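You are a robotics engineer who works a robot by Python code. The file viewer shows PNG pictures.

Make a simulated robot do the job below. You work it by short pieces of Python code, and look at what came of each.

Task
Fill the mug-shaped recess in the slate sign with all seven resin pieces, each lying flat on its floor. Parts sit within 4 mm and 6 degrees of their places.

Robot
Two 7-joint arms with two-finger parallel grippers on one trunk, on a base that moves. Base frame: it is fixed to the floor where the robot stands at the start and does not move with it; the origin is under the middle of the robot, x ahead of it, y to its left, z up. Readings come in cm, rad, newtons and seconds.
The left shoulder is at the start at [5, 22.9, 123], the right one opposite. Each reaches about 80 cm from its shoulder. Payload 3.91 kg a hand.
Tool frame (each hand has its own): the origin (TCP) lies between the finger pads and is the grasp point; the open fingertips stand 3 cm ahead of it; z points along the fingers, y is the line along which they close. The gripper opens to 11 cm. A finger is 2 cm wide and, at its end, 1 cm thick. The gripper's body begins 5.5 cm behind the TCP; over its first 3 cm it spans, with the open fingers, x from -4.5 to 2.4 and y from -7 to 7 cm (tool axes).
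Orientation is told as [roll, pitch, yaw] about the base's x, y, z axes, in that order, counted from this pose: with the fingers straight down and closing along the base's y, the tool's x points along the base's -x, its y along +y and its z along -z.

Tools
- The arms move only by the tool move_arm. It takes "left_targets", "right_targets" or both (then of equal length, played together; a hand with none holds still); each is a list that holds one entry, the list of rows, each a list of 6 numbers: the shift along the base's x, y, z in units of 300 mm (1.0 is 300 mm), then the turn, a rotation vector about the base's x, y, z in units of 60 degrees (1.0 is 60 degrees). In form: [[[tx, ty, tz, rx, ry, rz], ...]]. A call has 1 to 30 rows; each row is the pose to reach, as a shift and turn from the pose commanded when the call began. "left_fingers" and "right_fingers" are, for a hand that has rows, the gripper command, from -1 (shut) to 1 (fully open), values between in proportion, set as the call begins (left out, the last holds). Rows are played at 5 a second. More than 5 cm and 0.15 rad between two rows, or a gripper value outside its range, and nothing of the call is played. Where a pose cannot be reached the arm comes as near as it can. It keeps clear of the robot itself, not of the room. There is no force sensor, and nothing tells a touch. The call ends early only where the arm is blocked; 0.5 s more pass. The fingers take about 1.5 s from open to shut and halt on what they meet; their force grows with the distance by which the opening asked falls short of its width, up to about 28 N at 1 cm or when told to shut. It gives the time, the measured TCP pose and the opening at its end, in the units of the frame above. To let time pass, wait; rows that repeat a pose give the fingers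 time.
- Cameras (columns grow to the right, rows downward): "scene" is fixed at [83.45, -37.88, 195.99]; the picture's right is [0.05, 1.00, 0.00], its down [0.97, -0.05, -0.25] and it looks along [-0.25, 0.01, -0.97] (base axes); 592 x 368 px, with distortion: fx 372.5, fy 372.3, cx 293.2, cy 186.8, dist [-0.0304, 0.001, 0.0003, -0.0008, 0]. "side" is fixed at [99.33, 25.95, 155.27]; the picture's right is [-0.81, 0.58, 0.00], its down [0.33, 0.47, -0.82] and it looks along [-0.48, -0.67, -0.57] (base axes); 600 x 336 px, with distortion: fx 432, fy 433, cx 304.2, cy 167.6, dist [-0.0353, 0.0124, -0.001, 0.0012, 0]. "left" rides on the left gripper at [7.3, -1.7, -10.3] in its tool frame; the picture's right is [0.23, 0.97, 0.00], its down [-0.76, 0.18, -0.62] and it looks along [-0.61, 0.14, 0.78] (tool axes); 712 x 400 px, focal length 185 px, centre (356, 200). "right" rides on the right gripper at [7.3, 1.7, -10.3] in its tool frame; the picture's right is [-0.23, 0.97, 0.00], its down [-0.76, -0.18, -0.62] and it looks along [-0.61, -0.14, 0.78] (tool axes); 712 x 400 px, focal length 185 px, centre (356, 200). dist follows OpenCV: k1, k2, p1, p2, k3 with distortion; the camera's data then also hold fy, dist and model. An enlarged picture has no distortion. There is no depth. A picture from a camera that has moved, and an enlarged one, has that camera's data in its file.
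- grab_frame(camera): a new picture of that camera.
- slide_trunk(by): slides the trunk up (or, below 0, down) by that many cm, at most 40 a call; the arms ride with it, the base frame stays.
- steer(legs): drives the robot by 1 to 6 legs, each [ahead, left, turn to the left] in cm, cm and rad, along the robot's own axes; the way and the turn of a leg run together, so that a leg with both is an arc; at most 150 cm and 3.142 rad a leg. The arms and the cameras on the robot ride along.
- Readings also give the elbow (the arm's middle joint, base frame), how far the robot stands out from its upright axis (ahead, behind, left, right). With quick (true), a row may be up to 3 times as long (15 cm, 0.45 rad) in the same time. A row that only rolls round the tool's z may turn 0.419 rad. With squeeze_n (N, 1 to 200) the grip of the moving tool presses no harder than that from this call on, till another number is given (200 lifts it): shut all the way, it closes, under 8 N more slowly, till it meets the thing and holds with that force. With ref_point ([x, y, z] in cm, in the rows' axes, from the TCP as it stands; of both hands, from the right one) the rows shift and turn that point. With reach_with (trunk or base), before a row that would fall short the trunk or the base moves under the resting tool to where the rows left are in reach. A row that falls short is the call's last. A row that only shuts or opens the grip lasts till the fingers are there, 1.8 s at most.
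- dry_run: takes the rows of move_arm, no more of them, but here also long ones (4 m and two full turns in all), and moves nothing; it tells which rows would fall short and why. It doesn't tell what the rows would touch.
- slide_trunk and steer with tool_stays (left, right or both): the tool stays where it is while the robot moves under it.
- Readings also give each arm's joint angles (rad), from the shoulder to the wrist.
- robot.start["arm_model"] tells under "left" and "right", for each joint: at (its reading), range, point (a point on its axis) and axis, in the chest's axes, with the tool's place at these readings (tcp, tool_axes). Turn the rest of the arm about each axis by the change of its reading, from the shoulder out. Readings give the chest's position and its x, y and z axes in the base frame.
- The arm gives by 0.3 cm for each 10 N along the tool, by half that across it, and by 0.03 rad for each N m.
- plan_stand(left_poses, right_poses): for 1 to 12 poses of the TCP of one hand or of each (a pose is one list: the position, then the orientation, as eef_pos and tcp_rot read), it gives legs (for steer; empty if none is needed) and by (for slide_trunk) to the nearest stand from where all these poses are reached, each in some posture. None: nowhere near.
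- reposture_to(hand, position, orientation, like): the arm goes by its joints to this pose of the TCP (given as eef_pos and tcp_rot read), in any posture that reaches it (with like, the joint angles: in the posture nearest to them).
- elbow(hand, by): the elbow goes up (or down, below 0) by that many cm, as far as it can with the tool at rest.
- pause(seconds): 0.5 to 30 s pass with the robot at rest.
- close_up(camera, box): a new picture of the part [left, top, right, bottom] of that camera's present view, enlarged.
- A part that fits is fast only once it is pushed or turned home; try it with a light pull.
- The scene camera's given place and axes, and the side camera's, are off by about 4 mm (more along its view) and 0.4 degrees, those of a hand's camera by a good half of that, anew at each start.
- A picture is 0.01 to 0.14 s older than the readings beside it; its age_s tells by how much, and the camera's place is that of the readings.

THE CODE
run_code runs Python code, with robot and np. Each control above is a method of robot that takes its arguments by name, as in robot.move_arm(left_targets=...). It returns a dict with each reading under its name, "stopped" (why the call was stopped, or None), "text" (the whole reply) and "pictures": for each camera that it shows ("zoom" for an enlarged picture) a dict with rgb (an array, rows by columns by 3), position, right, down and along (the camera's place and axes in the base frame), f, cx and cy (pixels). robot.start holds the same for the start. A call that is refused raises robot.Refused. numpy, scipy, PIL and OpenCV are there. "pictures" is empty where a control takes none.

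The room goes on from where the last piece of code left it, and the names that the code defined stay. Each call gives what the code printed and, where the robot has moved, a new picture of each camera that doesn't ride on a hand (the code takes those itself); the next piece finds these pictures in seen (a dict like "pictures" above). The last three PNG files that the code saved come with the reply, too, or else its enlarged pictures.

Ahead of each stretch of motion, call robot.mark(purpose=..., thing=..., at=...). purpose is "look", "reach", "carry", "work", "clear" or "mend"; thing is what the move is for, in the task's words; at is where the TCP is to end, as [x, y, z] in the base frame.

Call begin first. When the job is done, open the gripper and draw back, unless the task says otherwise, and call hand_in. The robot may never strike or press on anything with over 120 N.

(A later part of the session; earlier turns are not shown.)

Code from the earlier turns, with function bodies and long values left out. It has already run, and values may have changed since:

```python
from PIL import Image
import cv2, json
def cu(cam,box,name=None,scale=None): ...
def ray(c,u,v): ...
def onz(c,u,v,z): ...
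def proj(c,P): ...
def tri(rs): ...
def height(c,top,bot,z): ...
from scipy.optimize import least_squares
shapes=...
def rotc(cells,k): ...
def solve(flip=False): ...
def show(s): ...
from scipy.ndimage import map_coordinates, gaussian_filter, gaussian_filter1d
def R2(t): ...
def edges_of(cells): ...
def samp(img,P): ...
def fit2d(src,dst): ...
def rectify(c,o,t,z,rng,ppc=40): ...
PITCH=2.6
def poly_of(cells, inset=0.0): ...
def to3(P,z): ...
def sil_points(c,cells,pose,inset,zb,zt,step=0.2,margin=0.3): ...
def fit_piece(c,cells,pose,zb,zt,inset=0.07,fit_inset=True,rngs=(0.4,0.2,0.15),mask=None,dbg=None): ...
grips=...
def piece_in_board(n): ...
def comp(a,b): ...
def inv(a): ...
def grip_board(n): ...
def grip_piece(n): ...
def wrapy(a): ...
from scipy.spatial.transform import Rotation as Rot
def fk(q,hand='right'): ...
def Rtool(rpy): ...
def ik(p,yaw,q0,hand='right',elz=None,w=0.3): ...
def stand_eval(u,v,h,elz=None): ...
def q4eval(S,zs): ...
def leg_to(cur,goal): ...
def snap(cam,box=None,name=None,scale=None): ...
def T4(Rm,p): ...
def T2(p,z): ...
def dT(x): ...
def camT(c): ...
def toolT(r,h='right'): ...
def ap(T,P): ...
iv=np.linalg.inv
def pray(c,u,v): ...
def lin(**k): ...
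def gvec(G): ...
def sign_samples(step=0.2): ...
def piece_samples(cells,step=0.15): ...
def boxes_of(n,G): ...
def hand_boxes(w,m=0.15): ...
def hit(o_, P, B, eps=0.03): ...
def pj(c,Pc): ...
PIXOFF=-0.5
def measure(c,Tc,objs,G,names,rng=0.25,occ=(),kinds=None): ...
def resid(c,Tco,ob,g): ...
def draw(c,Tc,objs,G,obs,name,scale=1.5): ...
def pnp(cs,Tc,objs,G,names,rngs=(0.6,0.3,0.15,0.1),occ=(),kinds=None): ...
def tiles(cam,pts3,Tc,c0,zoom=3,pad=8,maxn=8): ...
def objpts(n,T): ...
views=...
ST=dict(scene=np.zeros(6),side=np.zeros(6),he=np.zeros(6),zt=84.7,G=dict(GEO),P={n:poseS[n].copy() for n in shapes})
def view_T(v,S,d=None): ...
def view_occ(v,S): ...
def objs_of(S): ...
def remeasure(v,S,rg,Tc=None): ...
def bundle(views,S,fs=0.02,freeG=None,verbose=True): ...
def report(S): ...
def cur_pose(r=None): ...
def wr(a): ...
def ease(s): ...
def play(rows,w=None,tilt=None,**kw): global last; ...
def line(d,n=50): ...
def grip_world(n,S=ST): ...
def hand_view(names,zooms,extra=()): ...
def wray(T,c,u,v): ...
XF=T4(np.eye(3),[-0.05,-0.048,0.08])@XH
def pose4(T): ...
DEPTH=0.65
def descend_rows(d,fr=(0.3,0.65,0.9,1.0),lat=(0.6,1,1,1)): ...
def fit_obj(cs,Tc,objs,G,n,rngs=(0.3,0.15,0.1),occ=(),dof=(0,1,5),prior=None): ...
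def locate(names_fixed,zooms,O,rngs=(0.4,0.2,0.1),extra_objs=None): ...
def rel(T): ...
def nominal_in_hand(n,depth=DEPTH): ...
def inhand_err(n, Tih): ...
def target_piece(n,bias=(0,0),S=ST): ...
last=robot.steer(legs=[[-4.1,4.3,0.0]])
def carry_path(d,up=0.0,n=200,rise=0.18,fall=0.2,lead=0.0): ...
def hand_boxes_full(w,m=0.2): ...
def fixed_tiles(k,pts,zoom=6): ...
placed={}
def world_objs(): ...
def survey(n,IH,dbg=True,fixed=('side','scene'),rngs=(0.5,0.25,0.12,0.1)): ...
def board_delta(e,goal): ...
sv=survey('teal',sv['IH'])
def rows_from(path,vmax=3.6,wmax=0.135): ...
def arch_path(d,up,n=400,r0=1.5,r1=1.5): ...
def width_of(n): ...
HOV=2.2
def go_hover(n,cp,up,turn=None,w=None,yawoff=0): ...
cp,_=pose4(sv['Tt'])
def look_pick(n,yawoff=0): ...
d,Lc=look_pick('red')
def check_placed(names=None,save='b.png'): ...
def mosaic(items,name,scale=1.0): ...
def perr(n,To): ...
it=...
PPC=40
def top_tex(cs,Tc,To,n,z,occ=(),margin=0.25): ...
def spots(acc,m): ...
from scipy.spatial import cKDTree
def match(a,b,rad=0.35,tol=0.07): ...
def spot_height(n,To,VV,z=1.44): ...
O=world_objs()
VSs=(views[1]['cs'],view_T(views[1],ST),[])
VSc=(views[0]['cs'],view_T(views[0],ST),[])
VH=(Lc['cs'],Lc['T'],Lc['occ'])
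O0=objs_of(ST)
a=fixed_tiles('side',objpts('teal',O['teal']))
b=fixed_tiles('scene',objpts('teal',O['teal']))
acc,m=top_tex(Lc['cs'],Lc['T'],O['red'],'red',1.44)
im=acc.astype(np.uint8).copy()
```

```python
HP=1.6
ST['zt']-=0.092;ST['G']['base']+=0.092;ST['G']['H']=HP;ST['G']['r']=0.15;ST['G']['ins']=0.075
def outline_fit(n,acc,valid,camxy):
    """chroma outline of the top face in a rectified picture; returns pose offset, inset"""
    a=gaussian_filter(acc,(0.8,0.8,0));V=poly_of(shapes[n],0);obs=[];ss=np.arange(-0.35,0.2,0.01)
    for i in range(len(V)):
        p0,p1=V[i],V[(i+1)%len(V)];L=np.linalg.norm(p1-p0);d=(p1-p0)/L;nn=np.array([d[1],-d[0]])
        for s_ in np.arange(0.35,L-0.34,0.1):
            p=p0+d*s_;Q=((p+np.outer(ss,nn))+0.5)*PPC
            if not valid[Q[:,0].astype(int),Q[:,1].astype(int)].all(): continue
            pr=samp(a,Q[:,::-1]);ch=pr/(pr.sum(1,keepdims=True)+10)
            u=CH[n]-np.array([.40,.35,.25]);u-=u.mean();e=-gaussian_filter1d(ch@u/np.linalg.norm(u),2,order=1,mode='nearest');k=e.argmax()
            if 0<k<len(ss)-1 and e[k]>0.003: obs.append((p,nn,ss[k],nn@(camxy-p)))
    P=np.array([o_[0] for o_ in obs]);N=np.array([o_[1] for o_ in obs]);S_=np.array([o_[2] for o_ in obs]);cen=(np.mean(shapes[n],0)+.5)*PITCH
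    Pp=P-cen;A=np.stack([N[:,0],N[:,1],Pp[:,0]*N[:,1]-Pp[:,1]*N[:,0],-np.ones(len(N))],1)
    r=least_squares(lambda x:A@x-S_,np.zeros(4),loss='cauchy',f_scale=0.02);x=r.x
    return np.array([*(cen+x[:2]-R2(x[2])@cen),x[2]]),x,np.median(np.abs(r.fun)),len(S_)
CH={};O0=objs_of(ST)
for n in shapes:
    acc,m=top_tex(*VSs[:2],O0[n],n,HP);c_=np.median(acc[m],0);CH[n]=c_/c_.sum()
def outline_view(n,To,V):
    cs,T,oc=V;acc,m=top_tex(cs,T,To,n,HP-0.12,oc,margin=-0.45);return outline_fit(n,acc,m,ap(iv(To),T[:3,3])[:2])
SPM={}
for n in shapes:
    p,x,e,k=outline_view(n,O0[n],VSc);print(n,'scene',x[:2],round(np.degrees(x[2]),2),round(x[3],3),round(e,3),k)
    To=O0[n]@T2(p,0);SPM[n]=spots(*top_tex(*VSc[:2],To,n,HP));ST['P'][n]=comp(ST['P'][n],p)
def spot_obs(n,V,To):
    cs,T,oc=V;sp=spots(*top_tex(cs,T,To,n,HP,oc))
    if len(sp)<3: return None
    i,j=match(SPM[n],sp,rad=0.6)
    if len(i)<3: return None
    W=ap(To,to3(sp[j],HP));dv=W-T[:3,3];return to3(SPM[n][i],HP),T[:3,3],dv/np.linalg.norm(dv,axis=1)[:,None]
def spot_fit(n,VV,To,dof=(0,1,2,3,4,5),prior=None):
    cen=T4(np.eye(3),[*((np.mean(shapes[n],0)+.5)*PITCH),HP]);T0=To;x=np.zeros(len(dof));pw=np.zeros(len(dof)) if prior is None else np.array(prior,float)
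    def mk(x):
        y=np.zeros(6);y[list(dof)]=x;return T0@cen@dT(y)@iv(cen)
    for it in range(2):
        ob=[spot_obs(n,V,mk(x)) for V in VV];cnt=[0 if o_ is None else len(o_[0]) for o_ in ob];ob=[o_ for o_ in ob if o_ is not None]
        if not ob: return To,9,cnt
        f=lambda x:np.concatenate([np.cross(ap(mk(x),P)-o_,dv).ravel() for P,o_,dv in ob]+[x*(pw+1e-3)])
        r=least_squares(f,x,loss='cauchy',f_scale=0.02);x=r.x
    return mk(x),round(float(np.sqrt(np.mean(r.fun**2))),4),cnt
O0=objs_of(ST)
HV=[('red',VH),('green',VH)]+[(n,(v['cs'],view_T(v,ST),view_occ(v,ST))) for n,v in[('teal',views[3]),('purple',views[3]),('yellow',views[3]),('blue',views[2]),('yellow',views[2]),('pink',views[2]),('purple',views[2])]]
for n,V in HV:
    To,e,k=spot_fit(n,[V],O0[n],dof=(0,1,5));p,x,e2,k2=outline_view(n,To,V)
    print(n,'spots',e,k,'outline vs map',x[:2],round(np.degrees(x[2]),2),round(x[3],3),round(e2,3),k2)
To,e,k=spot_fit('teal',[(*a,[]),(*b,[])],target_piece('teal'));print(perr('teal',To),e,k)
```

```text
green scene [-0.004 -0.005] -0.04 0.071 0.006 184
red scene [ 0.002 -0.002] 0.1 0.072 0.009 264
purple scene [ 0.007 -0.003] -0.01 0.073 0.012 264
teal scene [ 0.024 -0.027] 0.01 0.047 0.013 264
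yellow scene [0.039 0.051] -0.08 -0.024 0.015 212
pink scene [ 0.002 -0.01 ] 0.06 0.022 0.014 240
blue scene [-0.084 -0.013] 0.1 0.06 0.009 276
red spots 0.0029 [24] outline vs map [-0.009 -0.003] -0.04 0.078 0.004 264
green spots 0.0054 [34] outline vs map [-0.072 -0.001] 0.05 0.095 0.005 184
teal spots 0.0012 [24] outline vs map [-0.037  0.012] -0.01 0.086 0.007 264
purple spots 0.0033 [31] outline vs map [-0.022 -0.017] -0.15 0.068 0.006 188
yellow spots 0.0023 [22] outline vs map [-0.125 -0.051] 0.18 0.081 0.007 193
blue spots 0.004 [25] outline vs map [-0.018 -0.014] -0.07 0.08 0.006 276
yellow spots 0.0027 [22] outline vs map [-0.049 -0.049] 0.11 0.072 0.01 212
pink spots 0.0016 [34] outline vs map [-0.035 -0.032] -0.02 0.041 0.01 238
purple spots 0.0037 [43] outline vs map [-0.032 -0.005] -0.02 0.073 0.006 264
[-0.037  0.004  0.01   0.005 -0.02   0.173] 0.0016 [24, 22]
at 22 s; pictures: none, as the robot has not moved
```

```python
DEPTH=0.72;ZG=ST['zt']+HP-DEPTH+3
def reanchor(n,p):
    """outline lies at pose p in the present map frame"""
    SPM[n]=(SPM[n]-p[:2])@R2(p[2]);ST['P'][n]=comp(ST['P'][n],p)
for n,V in[HV[0],HV[2],HV[5],HV[6],HV[7]]:
    To,e,k=spot_fit(n,[V],objs_of(ST)[n],dof=(0,1,5));p,x,e2,k2=outline_view(n,To,V);reanchor(n,p)
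To,e,k=spot_fit('teal',[(*a,[]),(*b,[])],target_piece('teal'),dof=(0,1,5));placed['teal']=To;print(perr('teal',To))
def nominal_in_hand(n,depth=None):
    gp=grip_piece(n);return iv(T4(Rtool([0,0,gp[2]]),[gp[0],gp[1],HP-DEPTH+3]))
def cam_fit(cs,Tc,O,spot_names,w,edges=True,rngs=(0.5,0.25,0.12,0.1),held=None):
    O=dict(O);G=ST['G'];g=gvec(G)
    for rg in rngs:
        occ=[(Tc@iv(XF),hand_boxes(w,0.2))]
        if held: O[held[0]]=Tc@iv(XF)@held[1];oc2=occ+[(O[held[0]],boxes_of(held[0],G))]
        else: oc2=occ
        obs=[measure(c,Tc,O,G,['sign'],rg,occ) for c in cs] if edges else []
        SO=[]
        if rg in(rngs[0],rngs[-2]) or True:
            for n in spot_names:
                o_=spot_obs(n,(cs,Tc,oc2),O[n])
                if o_ is not None and len(o_[0])>=6: SO.append((n,ap(O[n],o_[0]),o_[2]@Tc[:3,:3]))
        def f(x):
            T=iv(Tc@dT(x));out=[resid(c,T@O['sign'],o_['sign'],g) for c,o_ in zip(cs,obs) if 'sign' in o_]
            out+=[np.cross(ap(T,P),dv).ravel()*1.5 for n,P,dv in SO]
            return np.concatenate(out+[x[:3]*0.03,x[3:]*2.0])
        r=least_squares(f,np.zeros(6),loss='cauchy',f_scale=max(0.015,rg/6),x_scale=[1,1,1,.03,.03,.03]);Tc=Tc@dT(r.x)
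    return Tc,round(float(np.median(np.abs(r.fun))),4),sum(len(o_['sign']['I']) for o_ in obs if 'sign' in o_),{n:len(P) for n,P,dv in SO}
def look_pick(n,yawoff=0,anchor=True):
    O=world_objs();c0=snap('right');T0=camT(c0)@dT(ST['he']);w=last['right_grip_width'];cs=[]
    for k in[n]+[k for k in O if k!=n and k not in placed]: cs+=tiles('right',objpts(k,O[k]),T0,c0,zoom=4 if k==n else 2.4 if k=='sign' else 3.5)
    Tv,e,ne,ns=cam_fit(cs,T0,O,[k for k in shapes if k not in placed],w);V=(cs,Tv,[(Tv@iv(XF),hand_boxes(w,0.15))])
    To,e2,k2=spot_fit(n,[V],O[n],dof=(0,1,5));p,x,e3,k3=outline_view(n,To,V)
    print('cam',e,ne,ns,'vs reading',Tv[:3,3]-T0[:3,3],'| piece',e2,k2,'outline vs map',x[:2],round(np.degrees(x[2]),2),round(x[3],3),round(e3,3),k3)
    if anchor and e3<0.012 and abs(x[3]-0.075)<0.025: reanchor(n,p);To=To@T2(p,0);print('re-anchored')
    g=comp(np.array([To[0,3],To[1,3],np.arctan2(To[1,0],To[0,0])]),grip_piece(n));g[2]+=yawoff
    cp,tl=pose4(Tv@iv(XF));d=np.array([g[0]-cp[0],g[1]-cp[1],ZG-cp[2],wr(g[2]-cp[3])]);print('tool',cp,tl,'d',d)
    Image.fromarray(c0['rgb']).resize((1068,600),Image.BICUBIC).save('a.png')
    return d
def look_grip(n):
    O=world_objs();c0=snap('right');T0=camT(c0)@dT(ST['he']);w=last['right_grip_width'];cs=[]
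    for k in[n]+[k for k in O if k!=n and k not in placed]: cs+=tiles('right',objpts(k,O[k]),T0,c0,zoom=4 if k==n else 2.4 if k=='sign' else 3.5)
    Tv,e,ne,ns=cam_fit(cs,T0,O,[k for k in shapes if k not in placed and k!=n],w);V=(cs,Tv,[(Tv@iv(XF),hand_boxes(w,0.15))])
    To,e2,k2=spot_fit(n,[V],O[n],prior=[0,0,0.05,0.3,0.3,0]);IH=XF@iv(Tv)@To;cp,tl=pose4(Tv@iv(XF))
    print('cam',e,ne,ns,'tool',cp,tl,'piece',e2,k2,'z',round(ap(To,np.array([*grip_piece(n)[:2],0]))[2]-ST['zt'],3),'in hand',inhand_err(n,IH))
    Image.fromarray(c0['rgb']).resize((1068,600),Image.BICUBIC).save('a.png')
    return IH,cp
d=look_pick('red')
play(descend_rows(d,fr=(0.25,0.6,0.88,1.0),lat=(0.6,1,1,1)))
play([np.zeros(4)],w=width_of('red')-1.1)
IH,cp=look_grip('red')
```

```text
[-0.026  0.037  0.     0.     0.     0.146]
cam 0.0016 0 {'green': 34, 'red': 24, 'purple': 31} vs reading [-0.067  0.011  0.044] | piece 0.0014 [24] outline vs map [0.    0.001] 0.01 0.082 0.003 264
re-anchored
tool [ 61.904 -72.688  90.962  -1.59 ] [ 0.    -0.001] d [ 0.119  0.027 -2.069  0.006]
t 23.2 pos [62.17, -72.72, 88.78] rot [0.0, -0.001, -1.581] w 6.86 q [0.628, 1.855, -1.56, 1.381, -1.016, 0.777, -2.014] el [43.21, -62.03, 128.72] chest z 123.11 stopped None
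t 23.9 pos [62.16, -72.73, 88.77] rot [0.0, -0.001, -1.581] w 5.02 q [0.628, 1.855, -1.56, 1.379, -1.016, 0.778, -2.012] el [43.21, -62.03, 128.72] chest z 123.11 stopped None
cam 0.0014 0 {'green': 33, 'purple': 23} tool [ 62.078 -72.667  88.866  -1.581] [-0.001 -0.001] piece 0.0011 [24] z 0.003 in hand [ 0.025  0.014 -0.032 -0.11   0.108 -0.211]
at 24 s; pictures: scene, side, a.png
```

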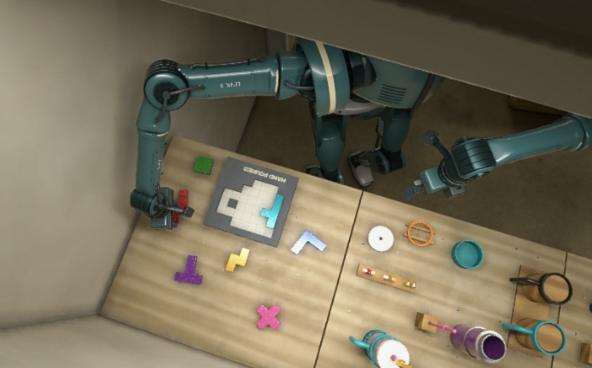

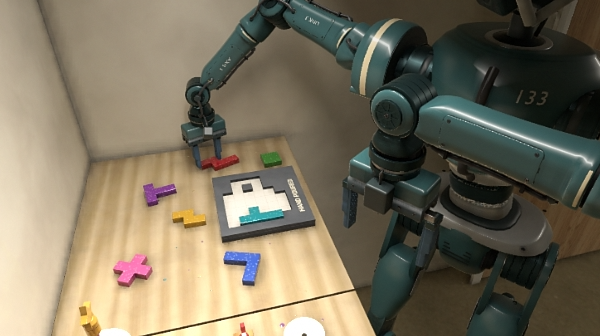

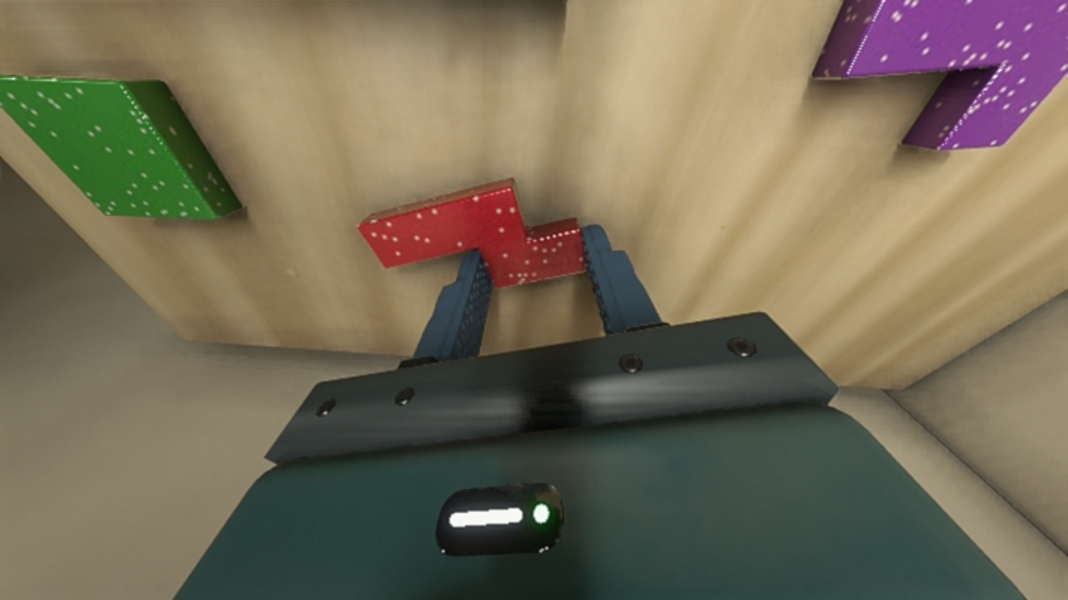

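```python
def carry(n,IH,cp,zerr=2.1,up=None,bias=(0,0)):
    tp,_=pose4(target_piece(n,bias)@iv(IH))
    robot.mark(purpose='carry',thing=n+' resin piece',at=[float(x) for x in tp[:3]])
    d=np.array([tp[0]-cp[0],tp[1]-cp[1],tp[2]+zerr-cp[2],wrapy(tp[3])-wrapy(cp[3])]);print('delta',d,np.degrees(d[3]))
    rows=rows_from(arch_path(d,d[2]+1.6 if up is None else up,r0=2.0,r1=1.6),vmax=3.0,wmax=0.13);print(len(rows))
    return play(rows)
def survey(n,IH,fixed=('side','scene')):
    O=world_objs();O.pop(n);c0=snap('right');T0=camT(c0)@dT(ST['he']);w=last['right_grip_width']
    cs=tiles('right',objpts('sign',O['sign']),T0,c0,zoom=2.6)+tiles('right',objpts(n,T0@iv(XF)@IH),T0,c0,zoom=4,pad=12)
    Tv,e,ne,ns=cam_fit(cs,T0,O,[],w,held=(n,IH));Tt=Tv@iv(XF);cp,tl=pose4(Tt);print('cam',e,ne,ns,'tool',cp,'tilt',tl)
    Tg=target_piece(n);gp=np.array([*grip_piece(n)[:2],0.]);Ts_=O['sign']
    def err(To): return np.concatenate([Ts_[:3,:3].T@(ap(To,gp)-ap(Tg,gp)),np.degrees(Ts_[:3,:3].T@Rot.from_matrix(To[:3,:3]@Tg[:3,:3].T).as_rotvec())])
    VH=(cs,Tv,[(Tt,hand_boxes(w,0.15))]);print(' as gripped',err(Tt@IH))
    Th_,e,k=spot_fit(n,[VH],Tt@IH,prior=[0,0,0.03,0.2,0.2,0]);print(' hand only ',err(Th_),e,k)
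    VV=[VH]+[(*fixed_tiles(k_,objpts(n,Th_)),[(Tt,hand_boxes(w,0.1))]) for k_ in fixed]
    To,e,k=spot_fit(n,VV,Th_);print(' all cams  ',err(To),e,k,'in hand',inhand_err(n,iv(Tt)@To))
    for m in placed:
        if m==n: continue
        oc=[(Tt,hand_boxes(w,0.15)),(To,boxes_of(n,ST['G']))]
        Tm,e,k=spot_fit(m,[(cs,Tv,oc)],placed[m],dof=(0,1,5))
        if k[0]>=6: print('  ',m,perr(m,Tm)[[0,1,5]],e,k)
    sd=snap('side',[205,160,322,245]);hd=snap('right',[216,40,496,220])
    M=Image.new('RGB',(1312,400));M.paste(Image.fromarray(hd['rgb']),(0,0));M.paste(Image.fromarray(sd['rgb']),(712,30));M.save('a.png')
    return dict(To=To,Tt=Tt,err=err(To),IH=iv(Tt)@To,cp=cp)
carry('red',IH,cp,bias=(0.01,-0.08))
sv=survey('red',IH)
```

```text
delta [-1.205 25.397  3.509 -0.346] -19.849139280907675
15
t 27.3 pos [61.01, -47.48, 92.37] rot [0.002, -0.002, -1.924] w 5.02 q [0.354, 1.957, -1.112, 2.278, -1.773, 0.789, -0.449] el [44.14, -60.44, 132.83] chest z 123.14 stopped None
cam 0.0024 981 {} tool [ 60.832 -47.336  92.431  -1.922] tilt [ 0.004 -0.004]
 as gripped [ 0.018 -0.165  2.157 -0.144 -0.34   0.3  ]
 hand only  [ 0.016 -0.167  2.154 -0.124 -0.334  0.297] 0.0015 [24]
 all cams   [ 0.01  -0.165  2.157 -0.176 -0.309  0.298] 0.0051 [24, 24, 11] in hand [ 0.025  0.007 -0.032 -0.079  0.076 -0.209]
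   teal [-0.033  0.036  0.145] 0.0081 [22]
at 27 s; pictures: scene, side, a.png
```

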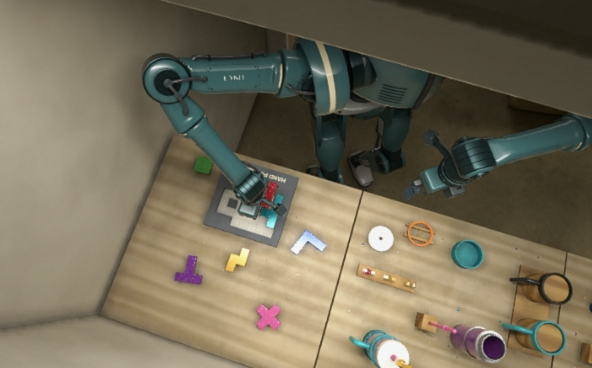

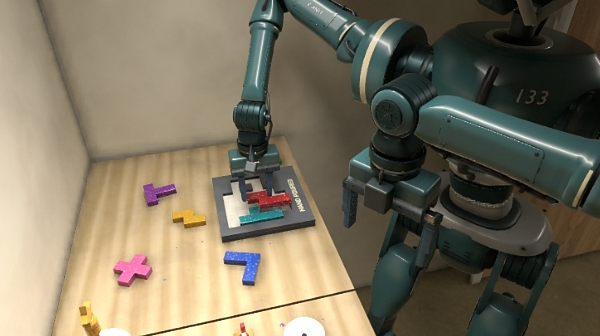

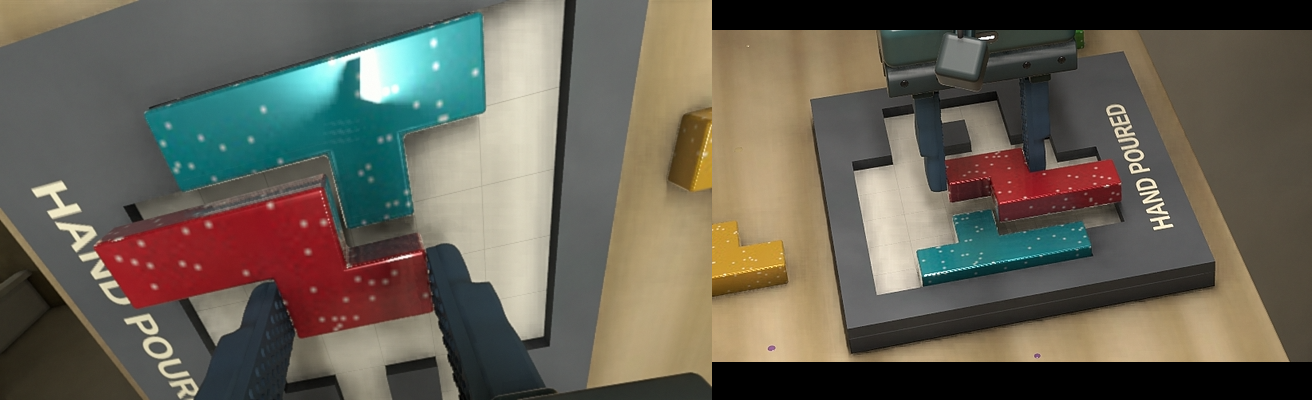

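```python
def clearance(n,To,zlim=None):
    """least sideways gap of the piece to walls and placed pieces (plan view), cm"""
    Ts_=objs_of(ST)['sign'];V=poly_of(shapes[n],0.075);pts=np.concatenate([np.linspace(V[i],V[(i+1)%len(V)],60) for i in range(len(V))])
    P=ap(iv(Ts_)@To,to3(pts,0.1))[:,:2];out={}
    def gap(P,B):
        q=np.maximum(B[None,:,0,:2]-P[:,None],P[:,None]-B[None,:,1,:2]);return float((np.linalg.norm(np.maximum(q,0),axis=2)+np.minimum(q.max(2),0)).min())
    out['wall']=round(gap(P,boxes_of('sign',ST['G'])[:-1]),3)
    for m,T in placed.items():
        if m!=n:
            g_=gap(ap(iv(T)@To,to3(pts,0.1))[:,:2],boxes_of(m,ST['G']))
            if g_<0.6: out[m]=round(g_,3)
    return out
d=board_delta(sv['err'],(0.02,-0.08,1.1));d[3]*=0.7
play(descend_rows(d,fr=(0.25,0.6,0.88,1.0),lat=(0.7,1,1,1)))
sv=survey('red',sv['IH']);cl=clearance('red',sv['To']);print(cl)
if min(cl.values())>0.05:
    d=board_delta(sv['err'],(-0.01,0.02,0.02));d[3]*=0.7
    play(descend_rows(d,fr=(0.3,0.62,0.88,1.0),lat=(0,0.3,0.8,1)))
    sv=survey('red',sv['IH']);print(clearance('red',sv['To']))
```

```text
t 28.5 pos [60.89, -47.24, 91.52] rot [0.004, -0.003, -1.931] w 5.02 q [0.344, 1.925, -1.119, 2.265, -1.812, 0.787, -0.412] el [45.05, -60.52, 131.65] chest z 123.14 stopped None
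cam 0.002 819 {} tool [ 60.858 -47.137  91.452  -1.931] tilt [ 0.004 -0.005]
 as gripped [-0.035  0.028  1.178 -0.206 -0.302 -0.233]
 hand only  [-0.029  0.027  1.176 -0.167 -0.32  -0.236] 0.0014 [24]
 all cams   [-0.029  0.027  1.176 -0.174 -0.28  -0.252] 0.0018 [24, 24, 10] in hand [ 0.024  0.013 -0.029 -0.057  0.108 -0.19 ]
   teal [-0.03   0.037  0.139] 0.0078 [23]
{'wall': 0.014, 'teal': 0.123}
at 29 s; pictures: scene, side, a.png
```

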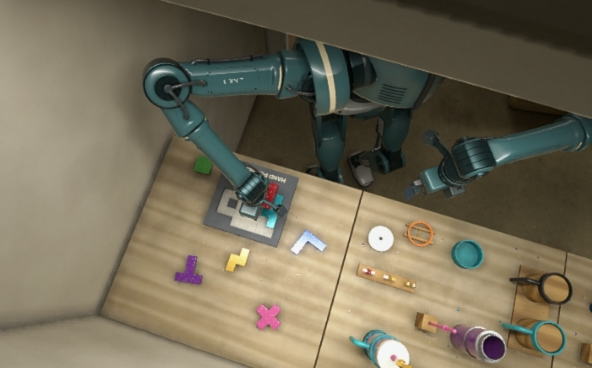

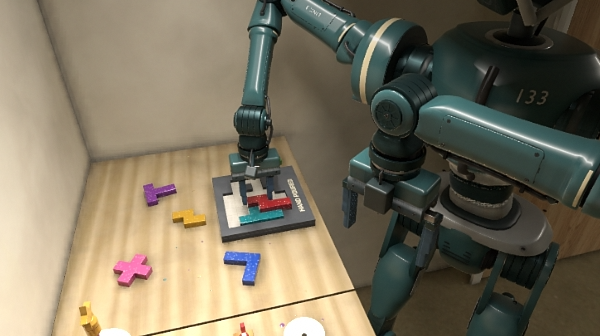

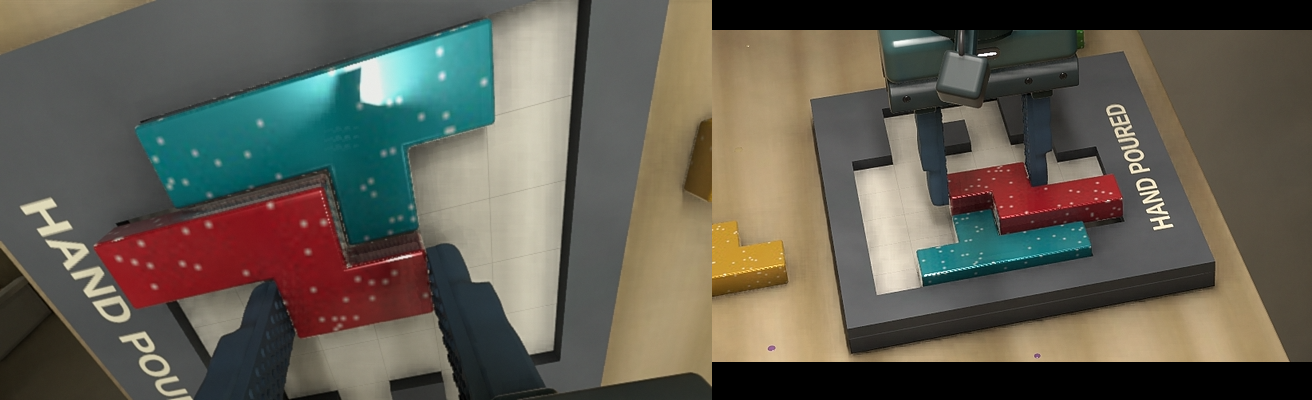

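```python
def path_rows(e,way,yawgain=0.7):
    """way: list of (x,y,z) errors wanted in board axes"""
    rows=[board_delta(e,p) for p in way]
    for r_ in rows: r_[3]*=yawgain
    return rows
play(path_rows(sv['err'],[(0.01,-0.03,1.05),(0.01,-0.03,0.75),(0.005,-0.02,0.42),(-0.005,0.0,0.15),(-0.01,0.01,0.02)],0.5))
sv=survey('red',sv['IH']);print(clearance('red',sv['To']))
```

```text
t 29.8 pos [61.04, -47.36, 90.22] rot [0.002, -0.003, -1.933] w 5.02 q [0.332, 1.892, -1.131, 2.239, -1.838, 0.778, -0.403] el [45.34, -61.01, 130.79] chest z 123.14 stopped None
cam 0.0031 755 {} tool [ 60.953 -47.235  90.297  -1.931] tilt [ 0.003 -0.005]
 as gripped [ 0.09  -0.032  0.02  -0.174 -0.231 -0.241]
 hand only  [ 0.089 -0.035  0.018 -0.192 -0.247 -0.236] 0.0013 [24]
 all cams   [ 0.103 -0.022  0.048 -0.134 -0.36  -0.178] 0.0035 [24, 24, 10] in hand [ 0.033  0.024 -0.057 -0.186  0.149 -0.252]
   teal [0.014 0.035 0.318] 0.0066 [23]
{'wall': 0.073, 'teal': 0.012}
at 30 s; pictures: scene, side, a.png
```

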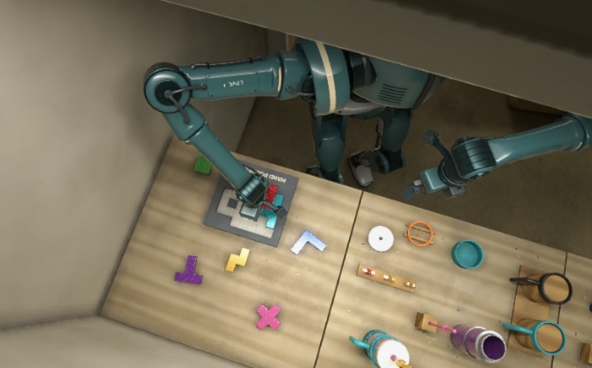

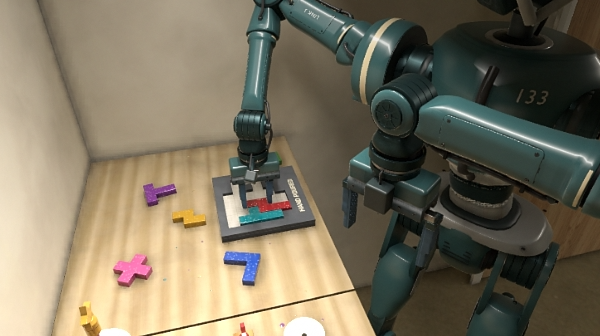

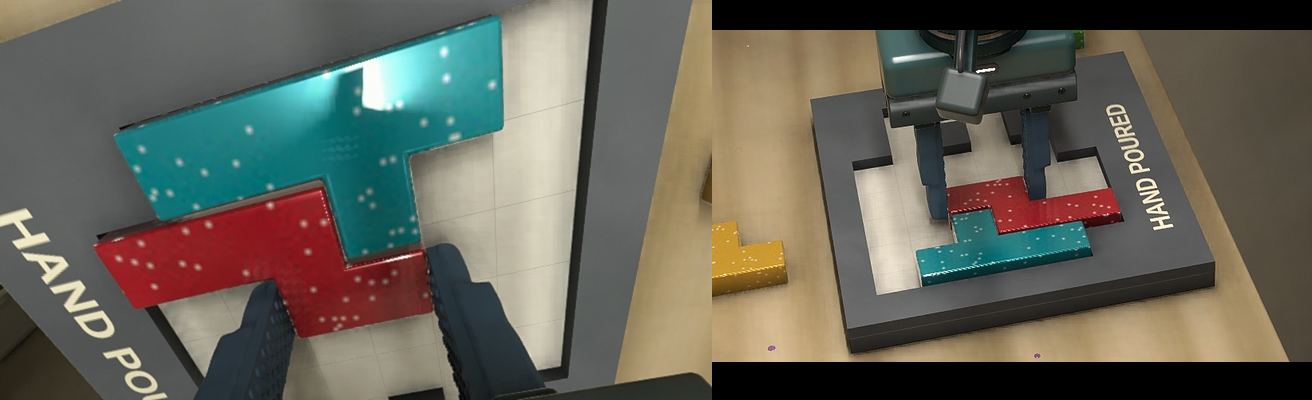

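```python
play(path_rows(sv['err'],[(0.04,0.0,0.04),(-0.02,0.02,0.04)],0.3))
sv=survey('red',sv['IH']);print(clearance('red',sv['To']))
```

```text
t 30.4 pos [60.9, -47.34, 90.23] rot [0.002, 0.0, -1.93] w 5.02 q [0.33, 1.892, -1.131, 2.244, -1.845, 0.777, -0.398] el [45.34, -61.01, 130.79] chest z 123.14 stopped None
cam 0.0038 712 {} tool [ 60.855 -47.101  90.292  -1.93 ] tilt [ 0.004 -0.005]
 as gripped [-0.03   0.07   0.044 -0.131 -0.439 -0.1  ]
 hand only  [-0.042  0.06   0.016 -0.17  -0.348 -0.148] 0.0014 [24]
 all cams   [-0.036  0.063  0.023 -0.121 -0.208 -0.171] 0.004 [24, 24, 10] in hand [ 0.027  0.021 -0.036  0.046  0.158 -0.181]
   teal [0.015 0.037 0.302] 0.0047 [22]
{'wall': -0.012, 'teal': 0.094}
at 30 s; pictures: scene, side, a.png
```

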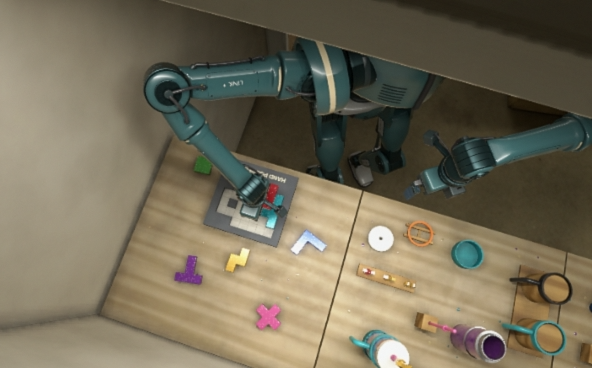

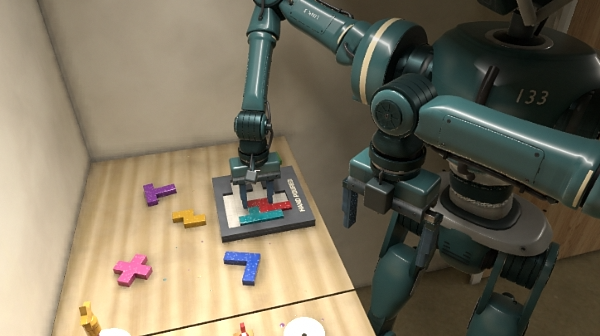

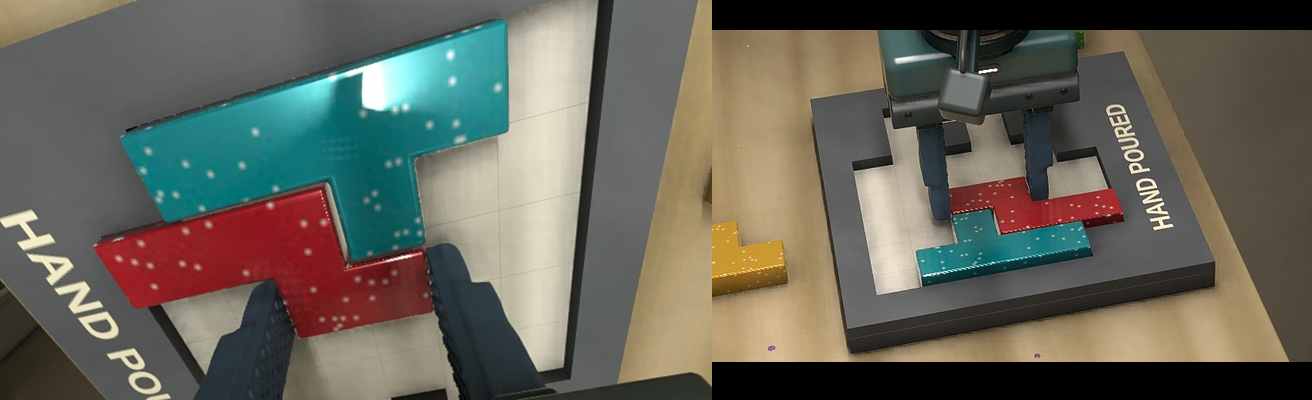

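```python
def release(n,sv,w):
    cp=sv['cp'];robot.mark(purpose='clear',thing=n+' resin piece',at=[float(cp[0]),float(cp[1]),float(cp[2]+3)])
    play([np.zeros(4)],w=w);placed[n]=sv['To'];return cp
def go_hover(n,cp,up,w=None,yawoff=0):
    g=grip_world(n);g[2]+=yawoff
    d=np.array([g[0]-cp[0],g[1]-cp[1],ZG+HOV-cp[2],wrapy(g[2])-wrapy(cp[3])]);print('delta',d,np.degrees(d[3]))
    robot.mark(purpose='reach',thing=n+' resin piece',at=[float(g[0]),float(g[1]),float(ZG)])
    rows=rows_from(arch_path(d,up));print(len(rows))
    return play(rows,w=width_of(n)+1.8 if w is None else w)
def check_placed(save='b.png'):
    O=world_objs();rp=ap(O['sign'],np.array([[x,y,1.] for x in(0,15.6) for y in(0,18.2)]));VV=[]
    c0=snap('right');Tt=camT(c0)@dT(ST['he'])@iv(XF);of=[(Tt,hand_boxes_full(last['right_grip_width'],0.3))]
    for k_ in('side','scene'):
        cs_,T_=fixed_tiles(k_,rp,zoom=5);VV.append((cs_,T_,[]))
        try:
            T2_,ob,e=pnp(cs_,T_,O,ST['G'],['sign'],rngs=(0.2,0.1),occ=of)
            m=T_@iv(T2_);cen=ap(O['sign'],np.array([7.8,9.1,0]));sh=ap(m,cen)-cen;al=T_[:3,3]-cen
            print(k_,'sign shift',(sh-al*sh[2]/al[2])[:2],round(e,3),end='; ')
        except Exception as ex: print(k_,'sign hidden',end='; ')
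    print()
    for n in placed:
        To,e,k=spot_fit(n,VV,placed[n],prior=[0,0,0.02,0.1,0.1,0]);print(' ',n,perr(n,To),e,k)
        if min(k)>=6: placed[n]=To
        elif max(k)>=8:
            To,e,k=spot_fit(n,[VV[int(np.argmax(k))]],target_piece(n),dof=(0,1,5));placed[n]=To;print('    flat:',perr(n,To),e,k)
    if save:
        a=snap('side',[205,160,322,245]);b=snap('scene',[205,176,295,238])
        M=Image.new('RGB',(1192,373));M.paste(Image.fromarray(a['rgb']),(0,0));M.paste(Image.fromarray(b['rgb']),(600,0));M.save(save)
cp=release('red',sv,6.85)
go_hover('green',cp,2.8)
d=look_pick('green');check_placed()
```

```text
t 31.0 pos [60.88, -47.19, 90.04] rot [-0.001, 0.002, -1.933] w 6.81 q [0.33, 1.888, -1.133, 2.241, -1.843, 0.775, -0.398] el [45.4, -61.01, 130.77] chest z 123.13 stopped None
delta [-14.49  -18.009   0.801   0.075] 4.323110539594453
12
t 33.6 pos [46.23, -65.22, 91.02] rot [0.004, -0.002, -1.853] w 6.81 q [0.649, 2.25, -1.89, 1.979, -1.196, 0.417, -1.655] el [34.81, -58.98, 137.19] chest z 123.11 stopped None
cam 0.0008 15 {'green': 34} vs reading [-0.15   0.122 -0.074] | piece 0.0025 [34] outline vs map [-0.014  0.002] 0.03 0.084 0.003 184
re-anchored
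tool [ 46.218 -65.11   91.01   -1.85 ] [ 0.004 -0.004] d [ 0.135  0.005 -2.116 -0.004]
side sign shift [0.    0.001] 0.003; scene sign shift [-0.002  0.003] 0.003; 
  teal [ 0.015  0.025 -0.01  -0.046  0.039  0.298] 0.0069 [24, 23]
  red [-0.068  0.053 -0.009  0.02   0.023 -0.244] 0.0034 [24, 24]
at 34 s; pictures: scene, side, a.png, b.png
```

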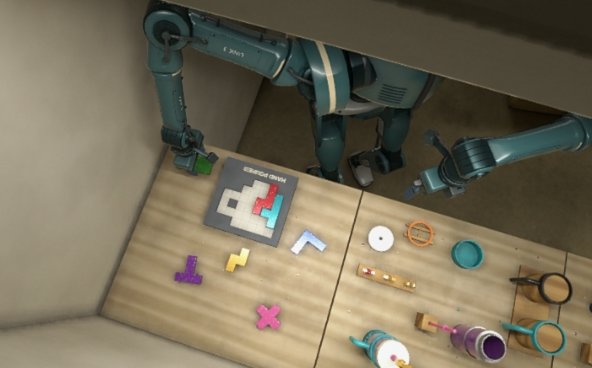

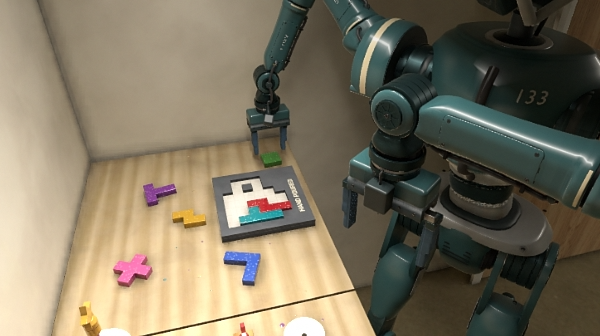

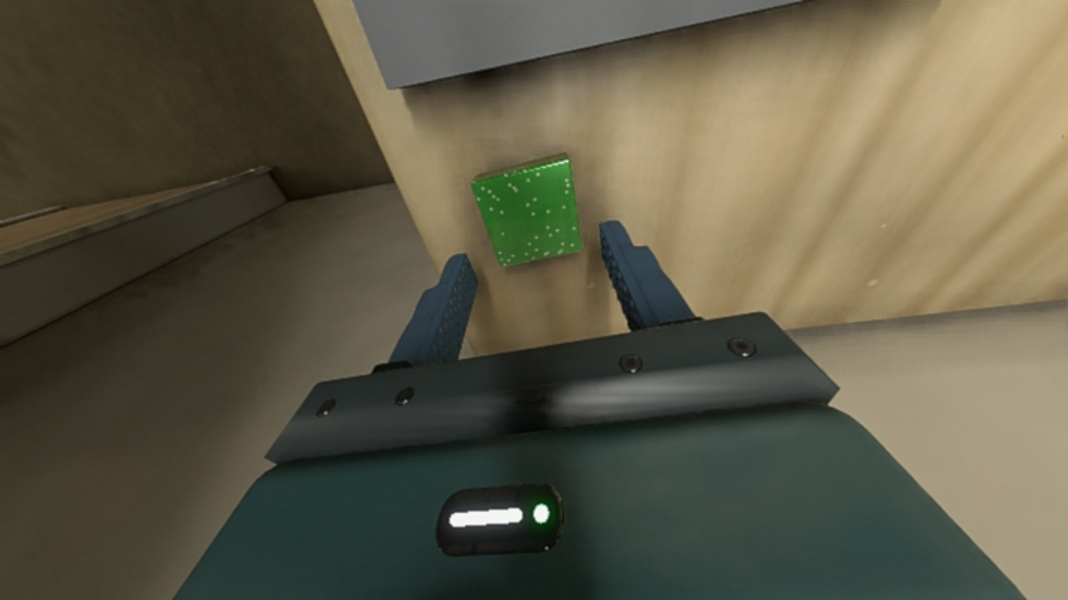

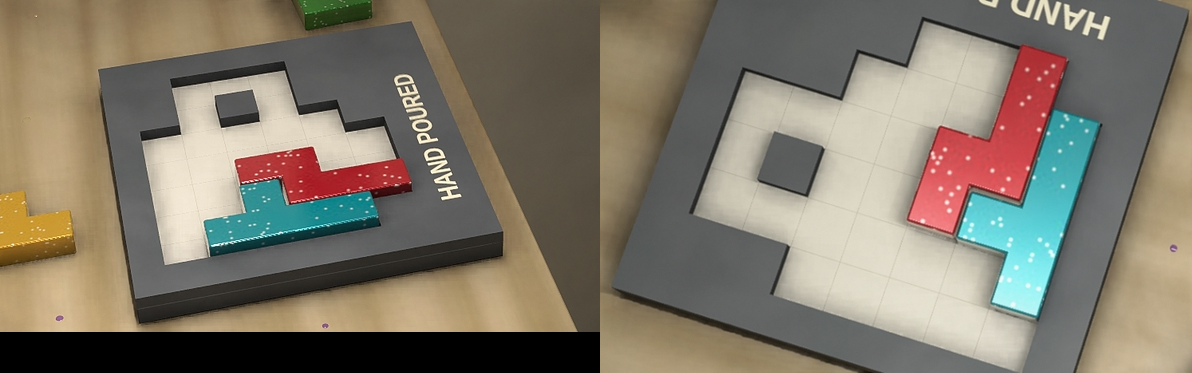

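```python
def grasp(n,d):
    play(descend_rows(d,fr=(0.25,0.6,0.88,1.0),lat=(0.6,1,1,1)))
    play([np.zeros(4)],w=width_of(n)-1.1)
    return look_grip(n)
IH,cp=grasp('green',d)
ie=inhand_err('green',IH)
if abs(last['right_grip_width']-width_of('green'))<0.2 and np.abs(ie[:3]).max()<0.3 and np.abs(ie[3:]).max()<3:
    carry('green',IH,cp,bias=(-0.05,0.03),zerr=2.0,up=4.6)
    sv=survey('green',IH);print(clearance('green',sv['To']))
```

```text
t 34.7 pos [46.56, -65.3, 88.76] rot [0.004, -0.002, -1.853] w 6.81 q [0.639, 2.18, -1.92, 1.946, -1.216, 0.363, -1.618] el [36.2, -59.76, 135.82] chest z 123.11 stopped None
t 35.5 pos [46.43, -65.29, 88.89] rot [0.003, -0.003, -1.861] w 4.99 q [0.639, 2.18, -1.92, 1.944, -1.213, 0.363, -1.614] el [36.2, -59.76, 135.82] chest z 123.11 stopped None
cam 0.0005 14 {} tool [ 46.481 -65.259  89.103  -1.859] [ 0.001 -0.005] piece 0.0025 [34] z 0.142 in hand [ 0.069  0.     0.067  0.233  0.221 -0.414]
delta [ 8.578 17.436  3.27  -0.072] -4.1114371570296395
13
t 38.5 pos [55.14, -47.86, 92.14] rot [0.003, -0.003, -1.925] w 4.99 q [0.34, 2.079, -1.295, 2.409, -1.951, 0.628, -0.344] el [42.8, -59.54, 135.74] chest z 123.09 stopped None
cam 0.0017 568 {} tool [ 55.095 -47.689  92.167  -1.924] tilt [ 0.002 -0.004]
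 as gripped [-0.071  0.168  1.794  0.009  0.117  0.382]
 hand only  [-0.072  0.167  1.794 -0.01   0.133  0.382] 0.0022 [34]
 all cams   [-0.064  0.176  1.809  0.025  0.136  0.364] 0.0038 [33, 34, 14] in hand [ 0.077  0.007  0.052  0.252  0.237 -0.396]
   teal [0.016 0.024 0.319] 0.0044 [19]
   red [-0.067  0.051 -0.216] 0.0018 [24]
{'wall': -0.013, 'red': 0.011}
at 39 s; pictures: scene, side, a.png
```

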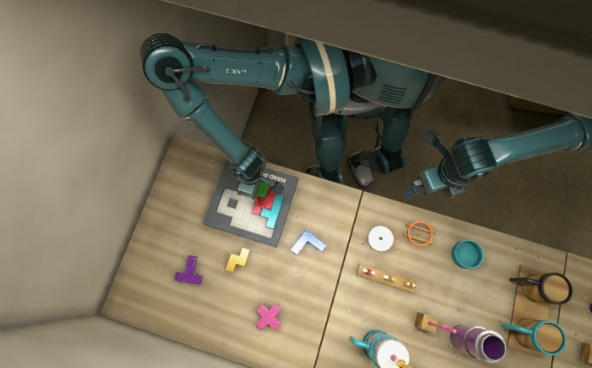

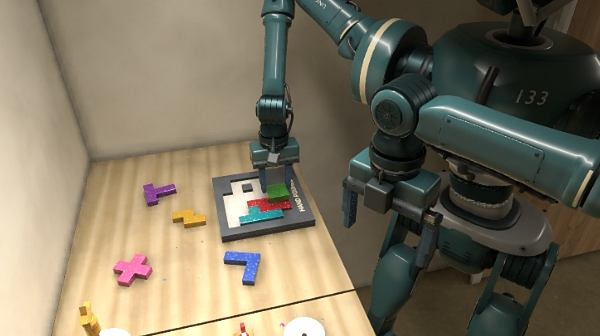

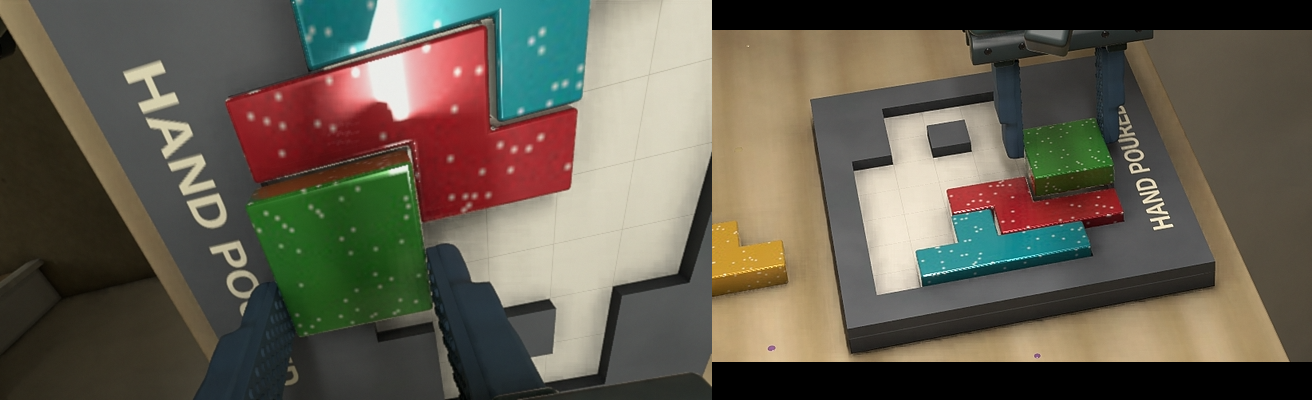

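```python
play(path_rows(sv['err'],[(-0.05,0.06,1.76),(-0.05,0.05,1.5),(-0.035,0.05,1.2),(-0.025,0.05,1.02)],0.4))
sv=survey('green',sv['IH']);print(clearance('green',sv['To']))
```

```text
t 39.7 pos [55.08, -48.0, 91.28] rot [0.002, -0.003, -1.933] w 4.99 q [0.339, 2.054, -1.312, 2.391, -1.983, 0.621, -0.319] el [42.97, -59.85, 135.08] chest z 123.09 stopped None
cam 0.0015 515 {} tool [ 54.999 -47.875  91.404  -1.932] tilt [ 0.001 -0.004]
 as gripped [-0.092 -0.033  1.046  0.018  0.171 -0.085]
 hand only  [-0.1   -0.042  1.031 -0.01   0.179 -0.076] 0.0021 [34]
 all cams   [-0.098 -0.04   1.03  -0.065  0.172 -0.055] 0.0053 [33, 34, 15] in hand [ 0.071  0.002  0.067  0.253  0.153 -0.426]
   teal [0.016 0.024 0.33 ] 0.0035 [15]
   red [-0.067  0.05  -0.219] 0.0018 [23]
{'wall': -0.023, 'red': 0.166}
at 40 s; pictures: scene, side, a.png
```

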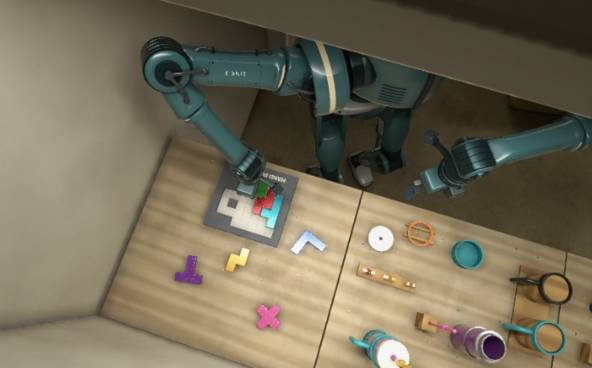

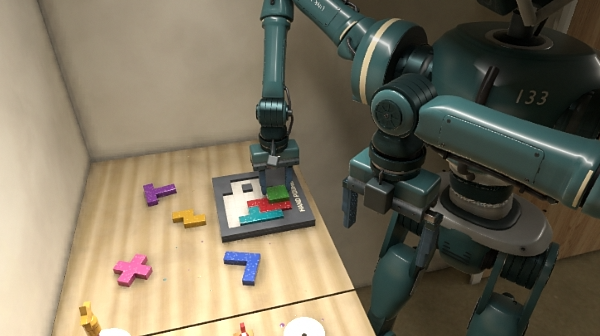

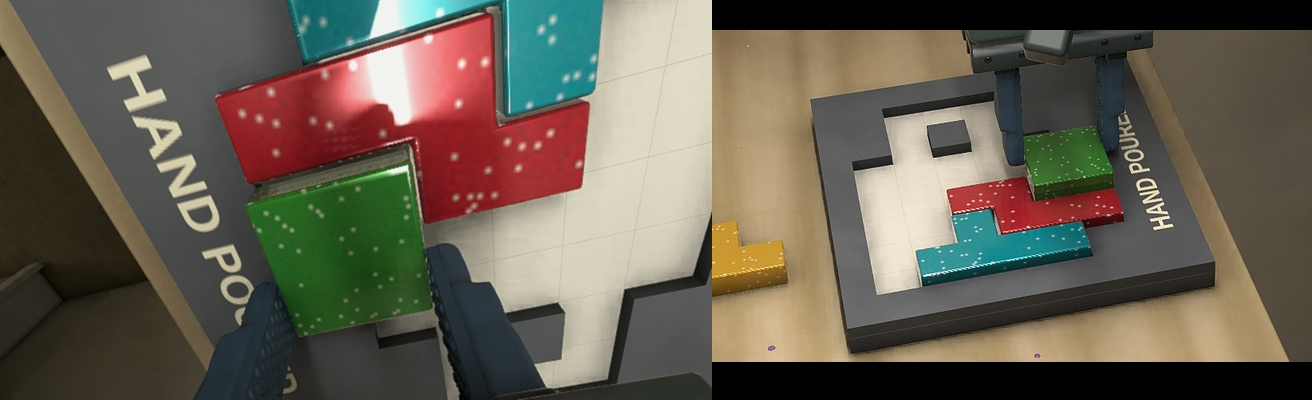

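```python
play(path_rows(sv['err'],[(0.0,0.03,1.0),(0.0,0.03,0.78),(0.0,0.03,0.45),(-0.02,0.02,0.17),(-0.04,0.01,0.03)],0.3))
sv=survey('green',sv['IH']);print(clearance('green',sv['To']))
```

```text
t 41.1 pos [55.01, -47.99, 90.53] rot [0.002, -0.003, -1.933] w 4.99 q [0.337, 2.019, -1.326, 2.374, -2.021, 0.623, -0.291] el [43.52, -60.26, 134.31] chest z 123.09 stopped None
cam 0.0017 785 {} tool [ 55.08  -47.864  90.45   -1.932] tilt [ 0.001 -0.004]
 as gripped [-0.026 -0.001  0.077 -0.074  0.171 -0.056]
 hand only  [-0.028 -0.004  0.077 -0.019  0.166 -0.079] 0.0025 [34]
 all cams   [-0.024  0.005  0.09   0.035  0.178 -0.109] 0.0055 [34, 34, 16] in hand [ 0.076  0.003  0.054  0.261  0.263 -0.373]
   teal [0.015 0.024 0.32 ] 0.0035 [14]
   red [-0.045  0.049 -0.121] 0.0018 [24]
{'wall': 0.049, 'red': 0.091}
at 41 s; pictures: scene, side, a.png
```

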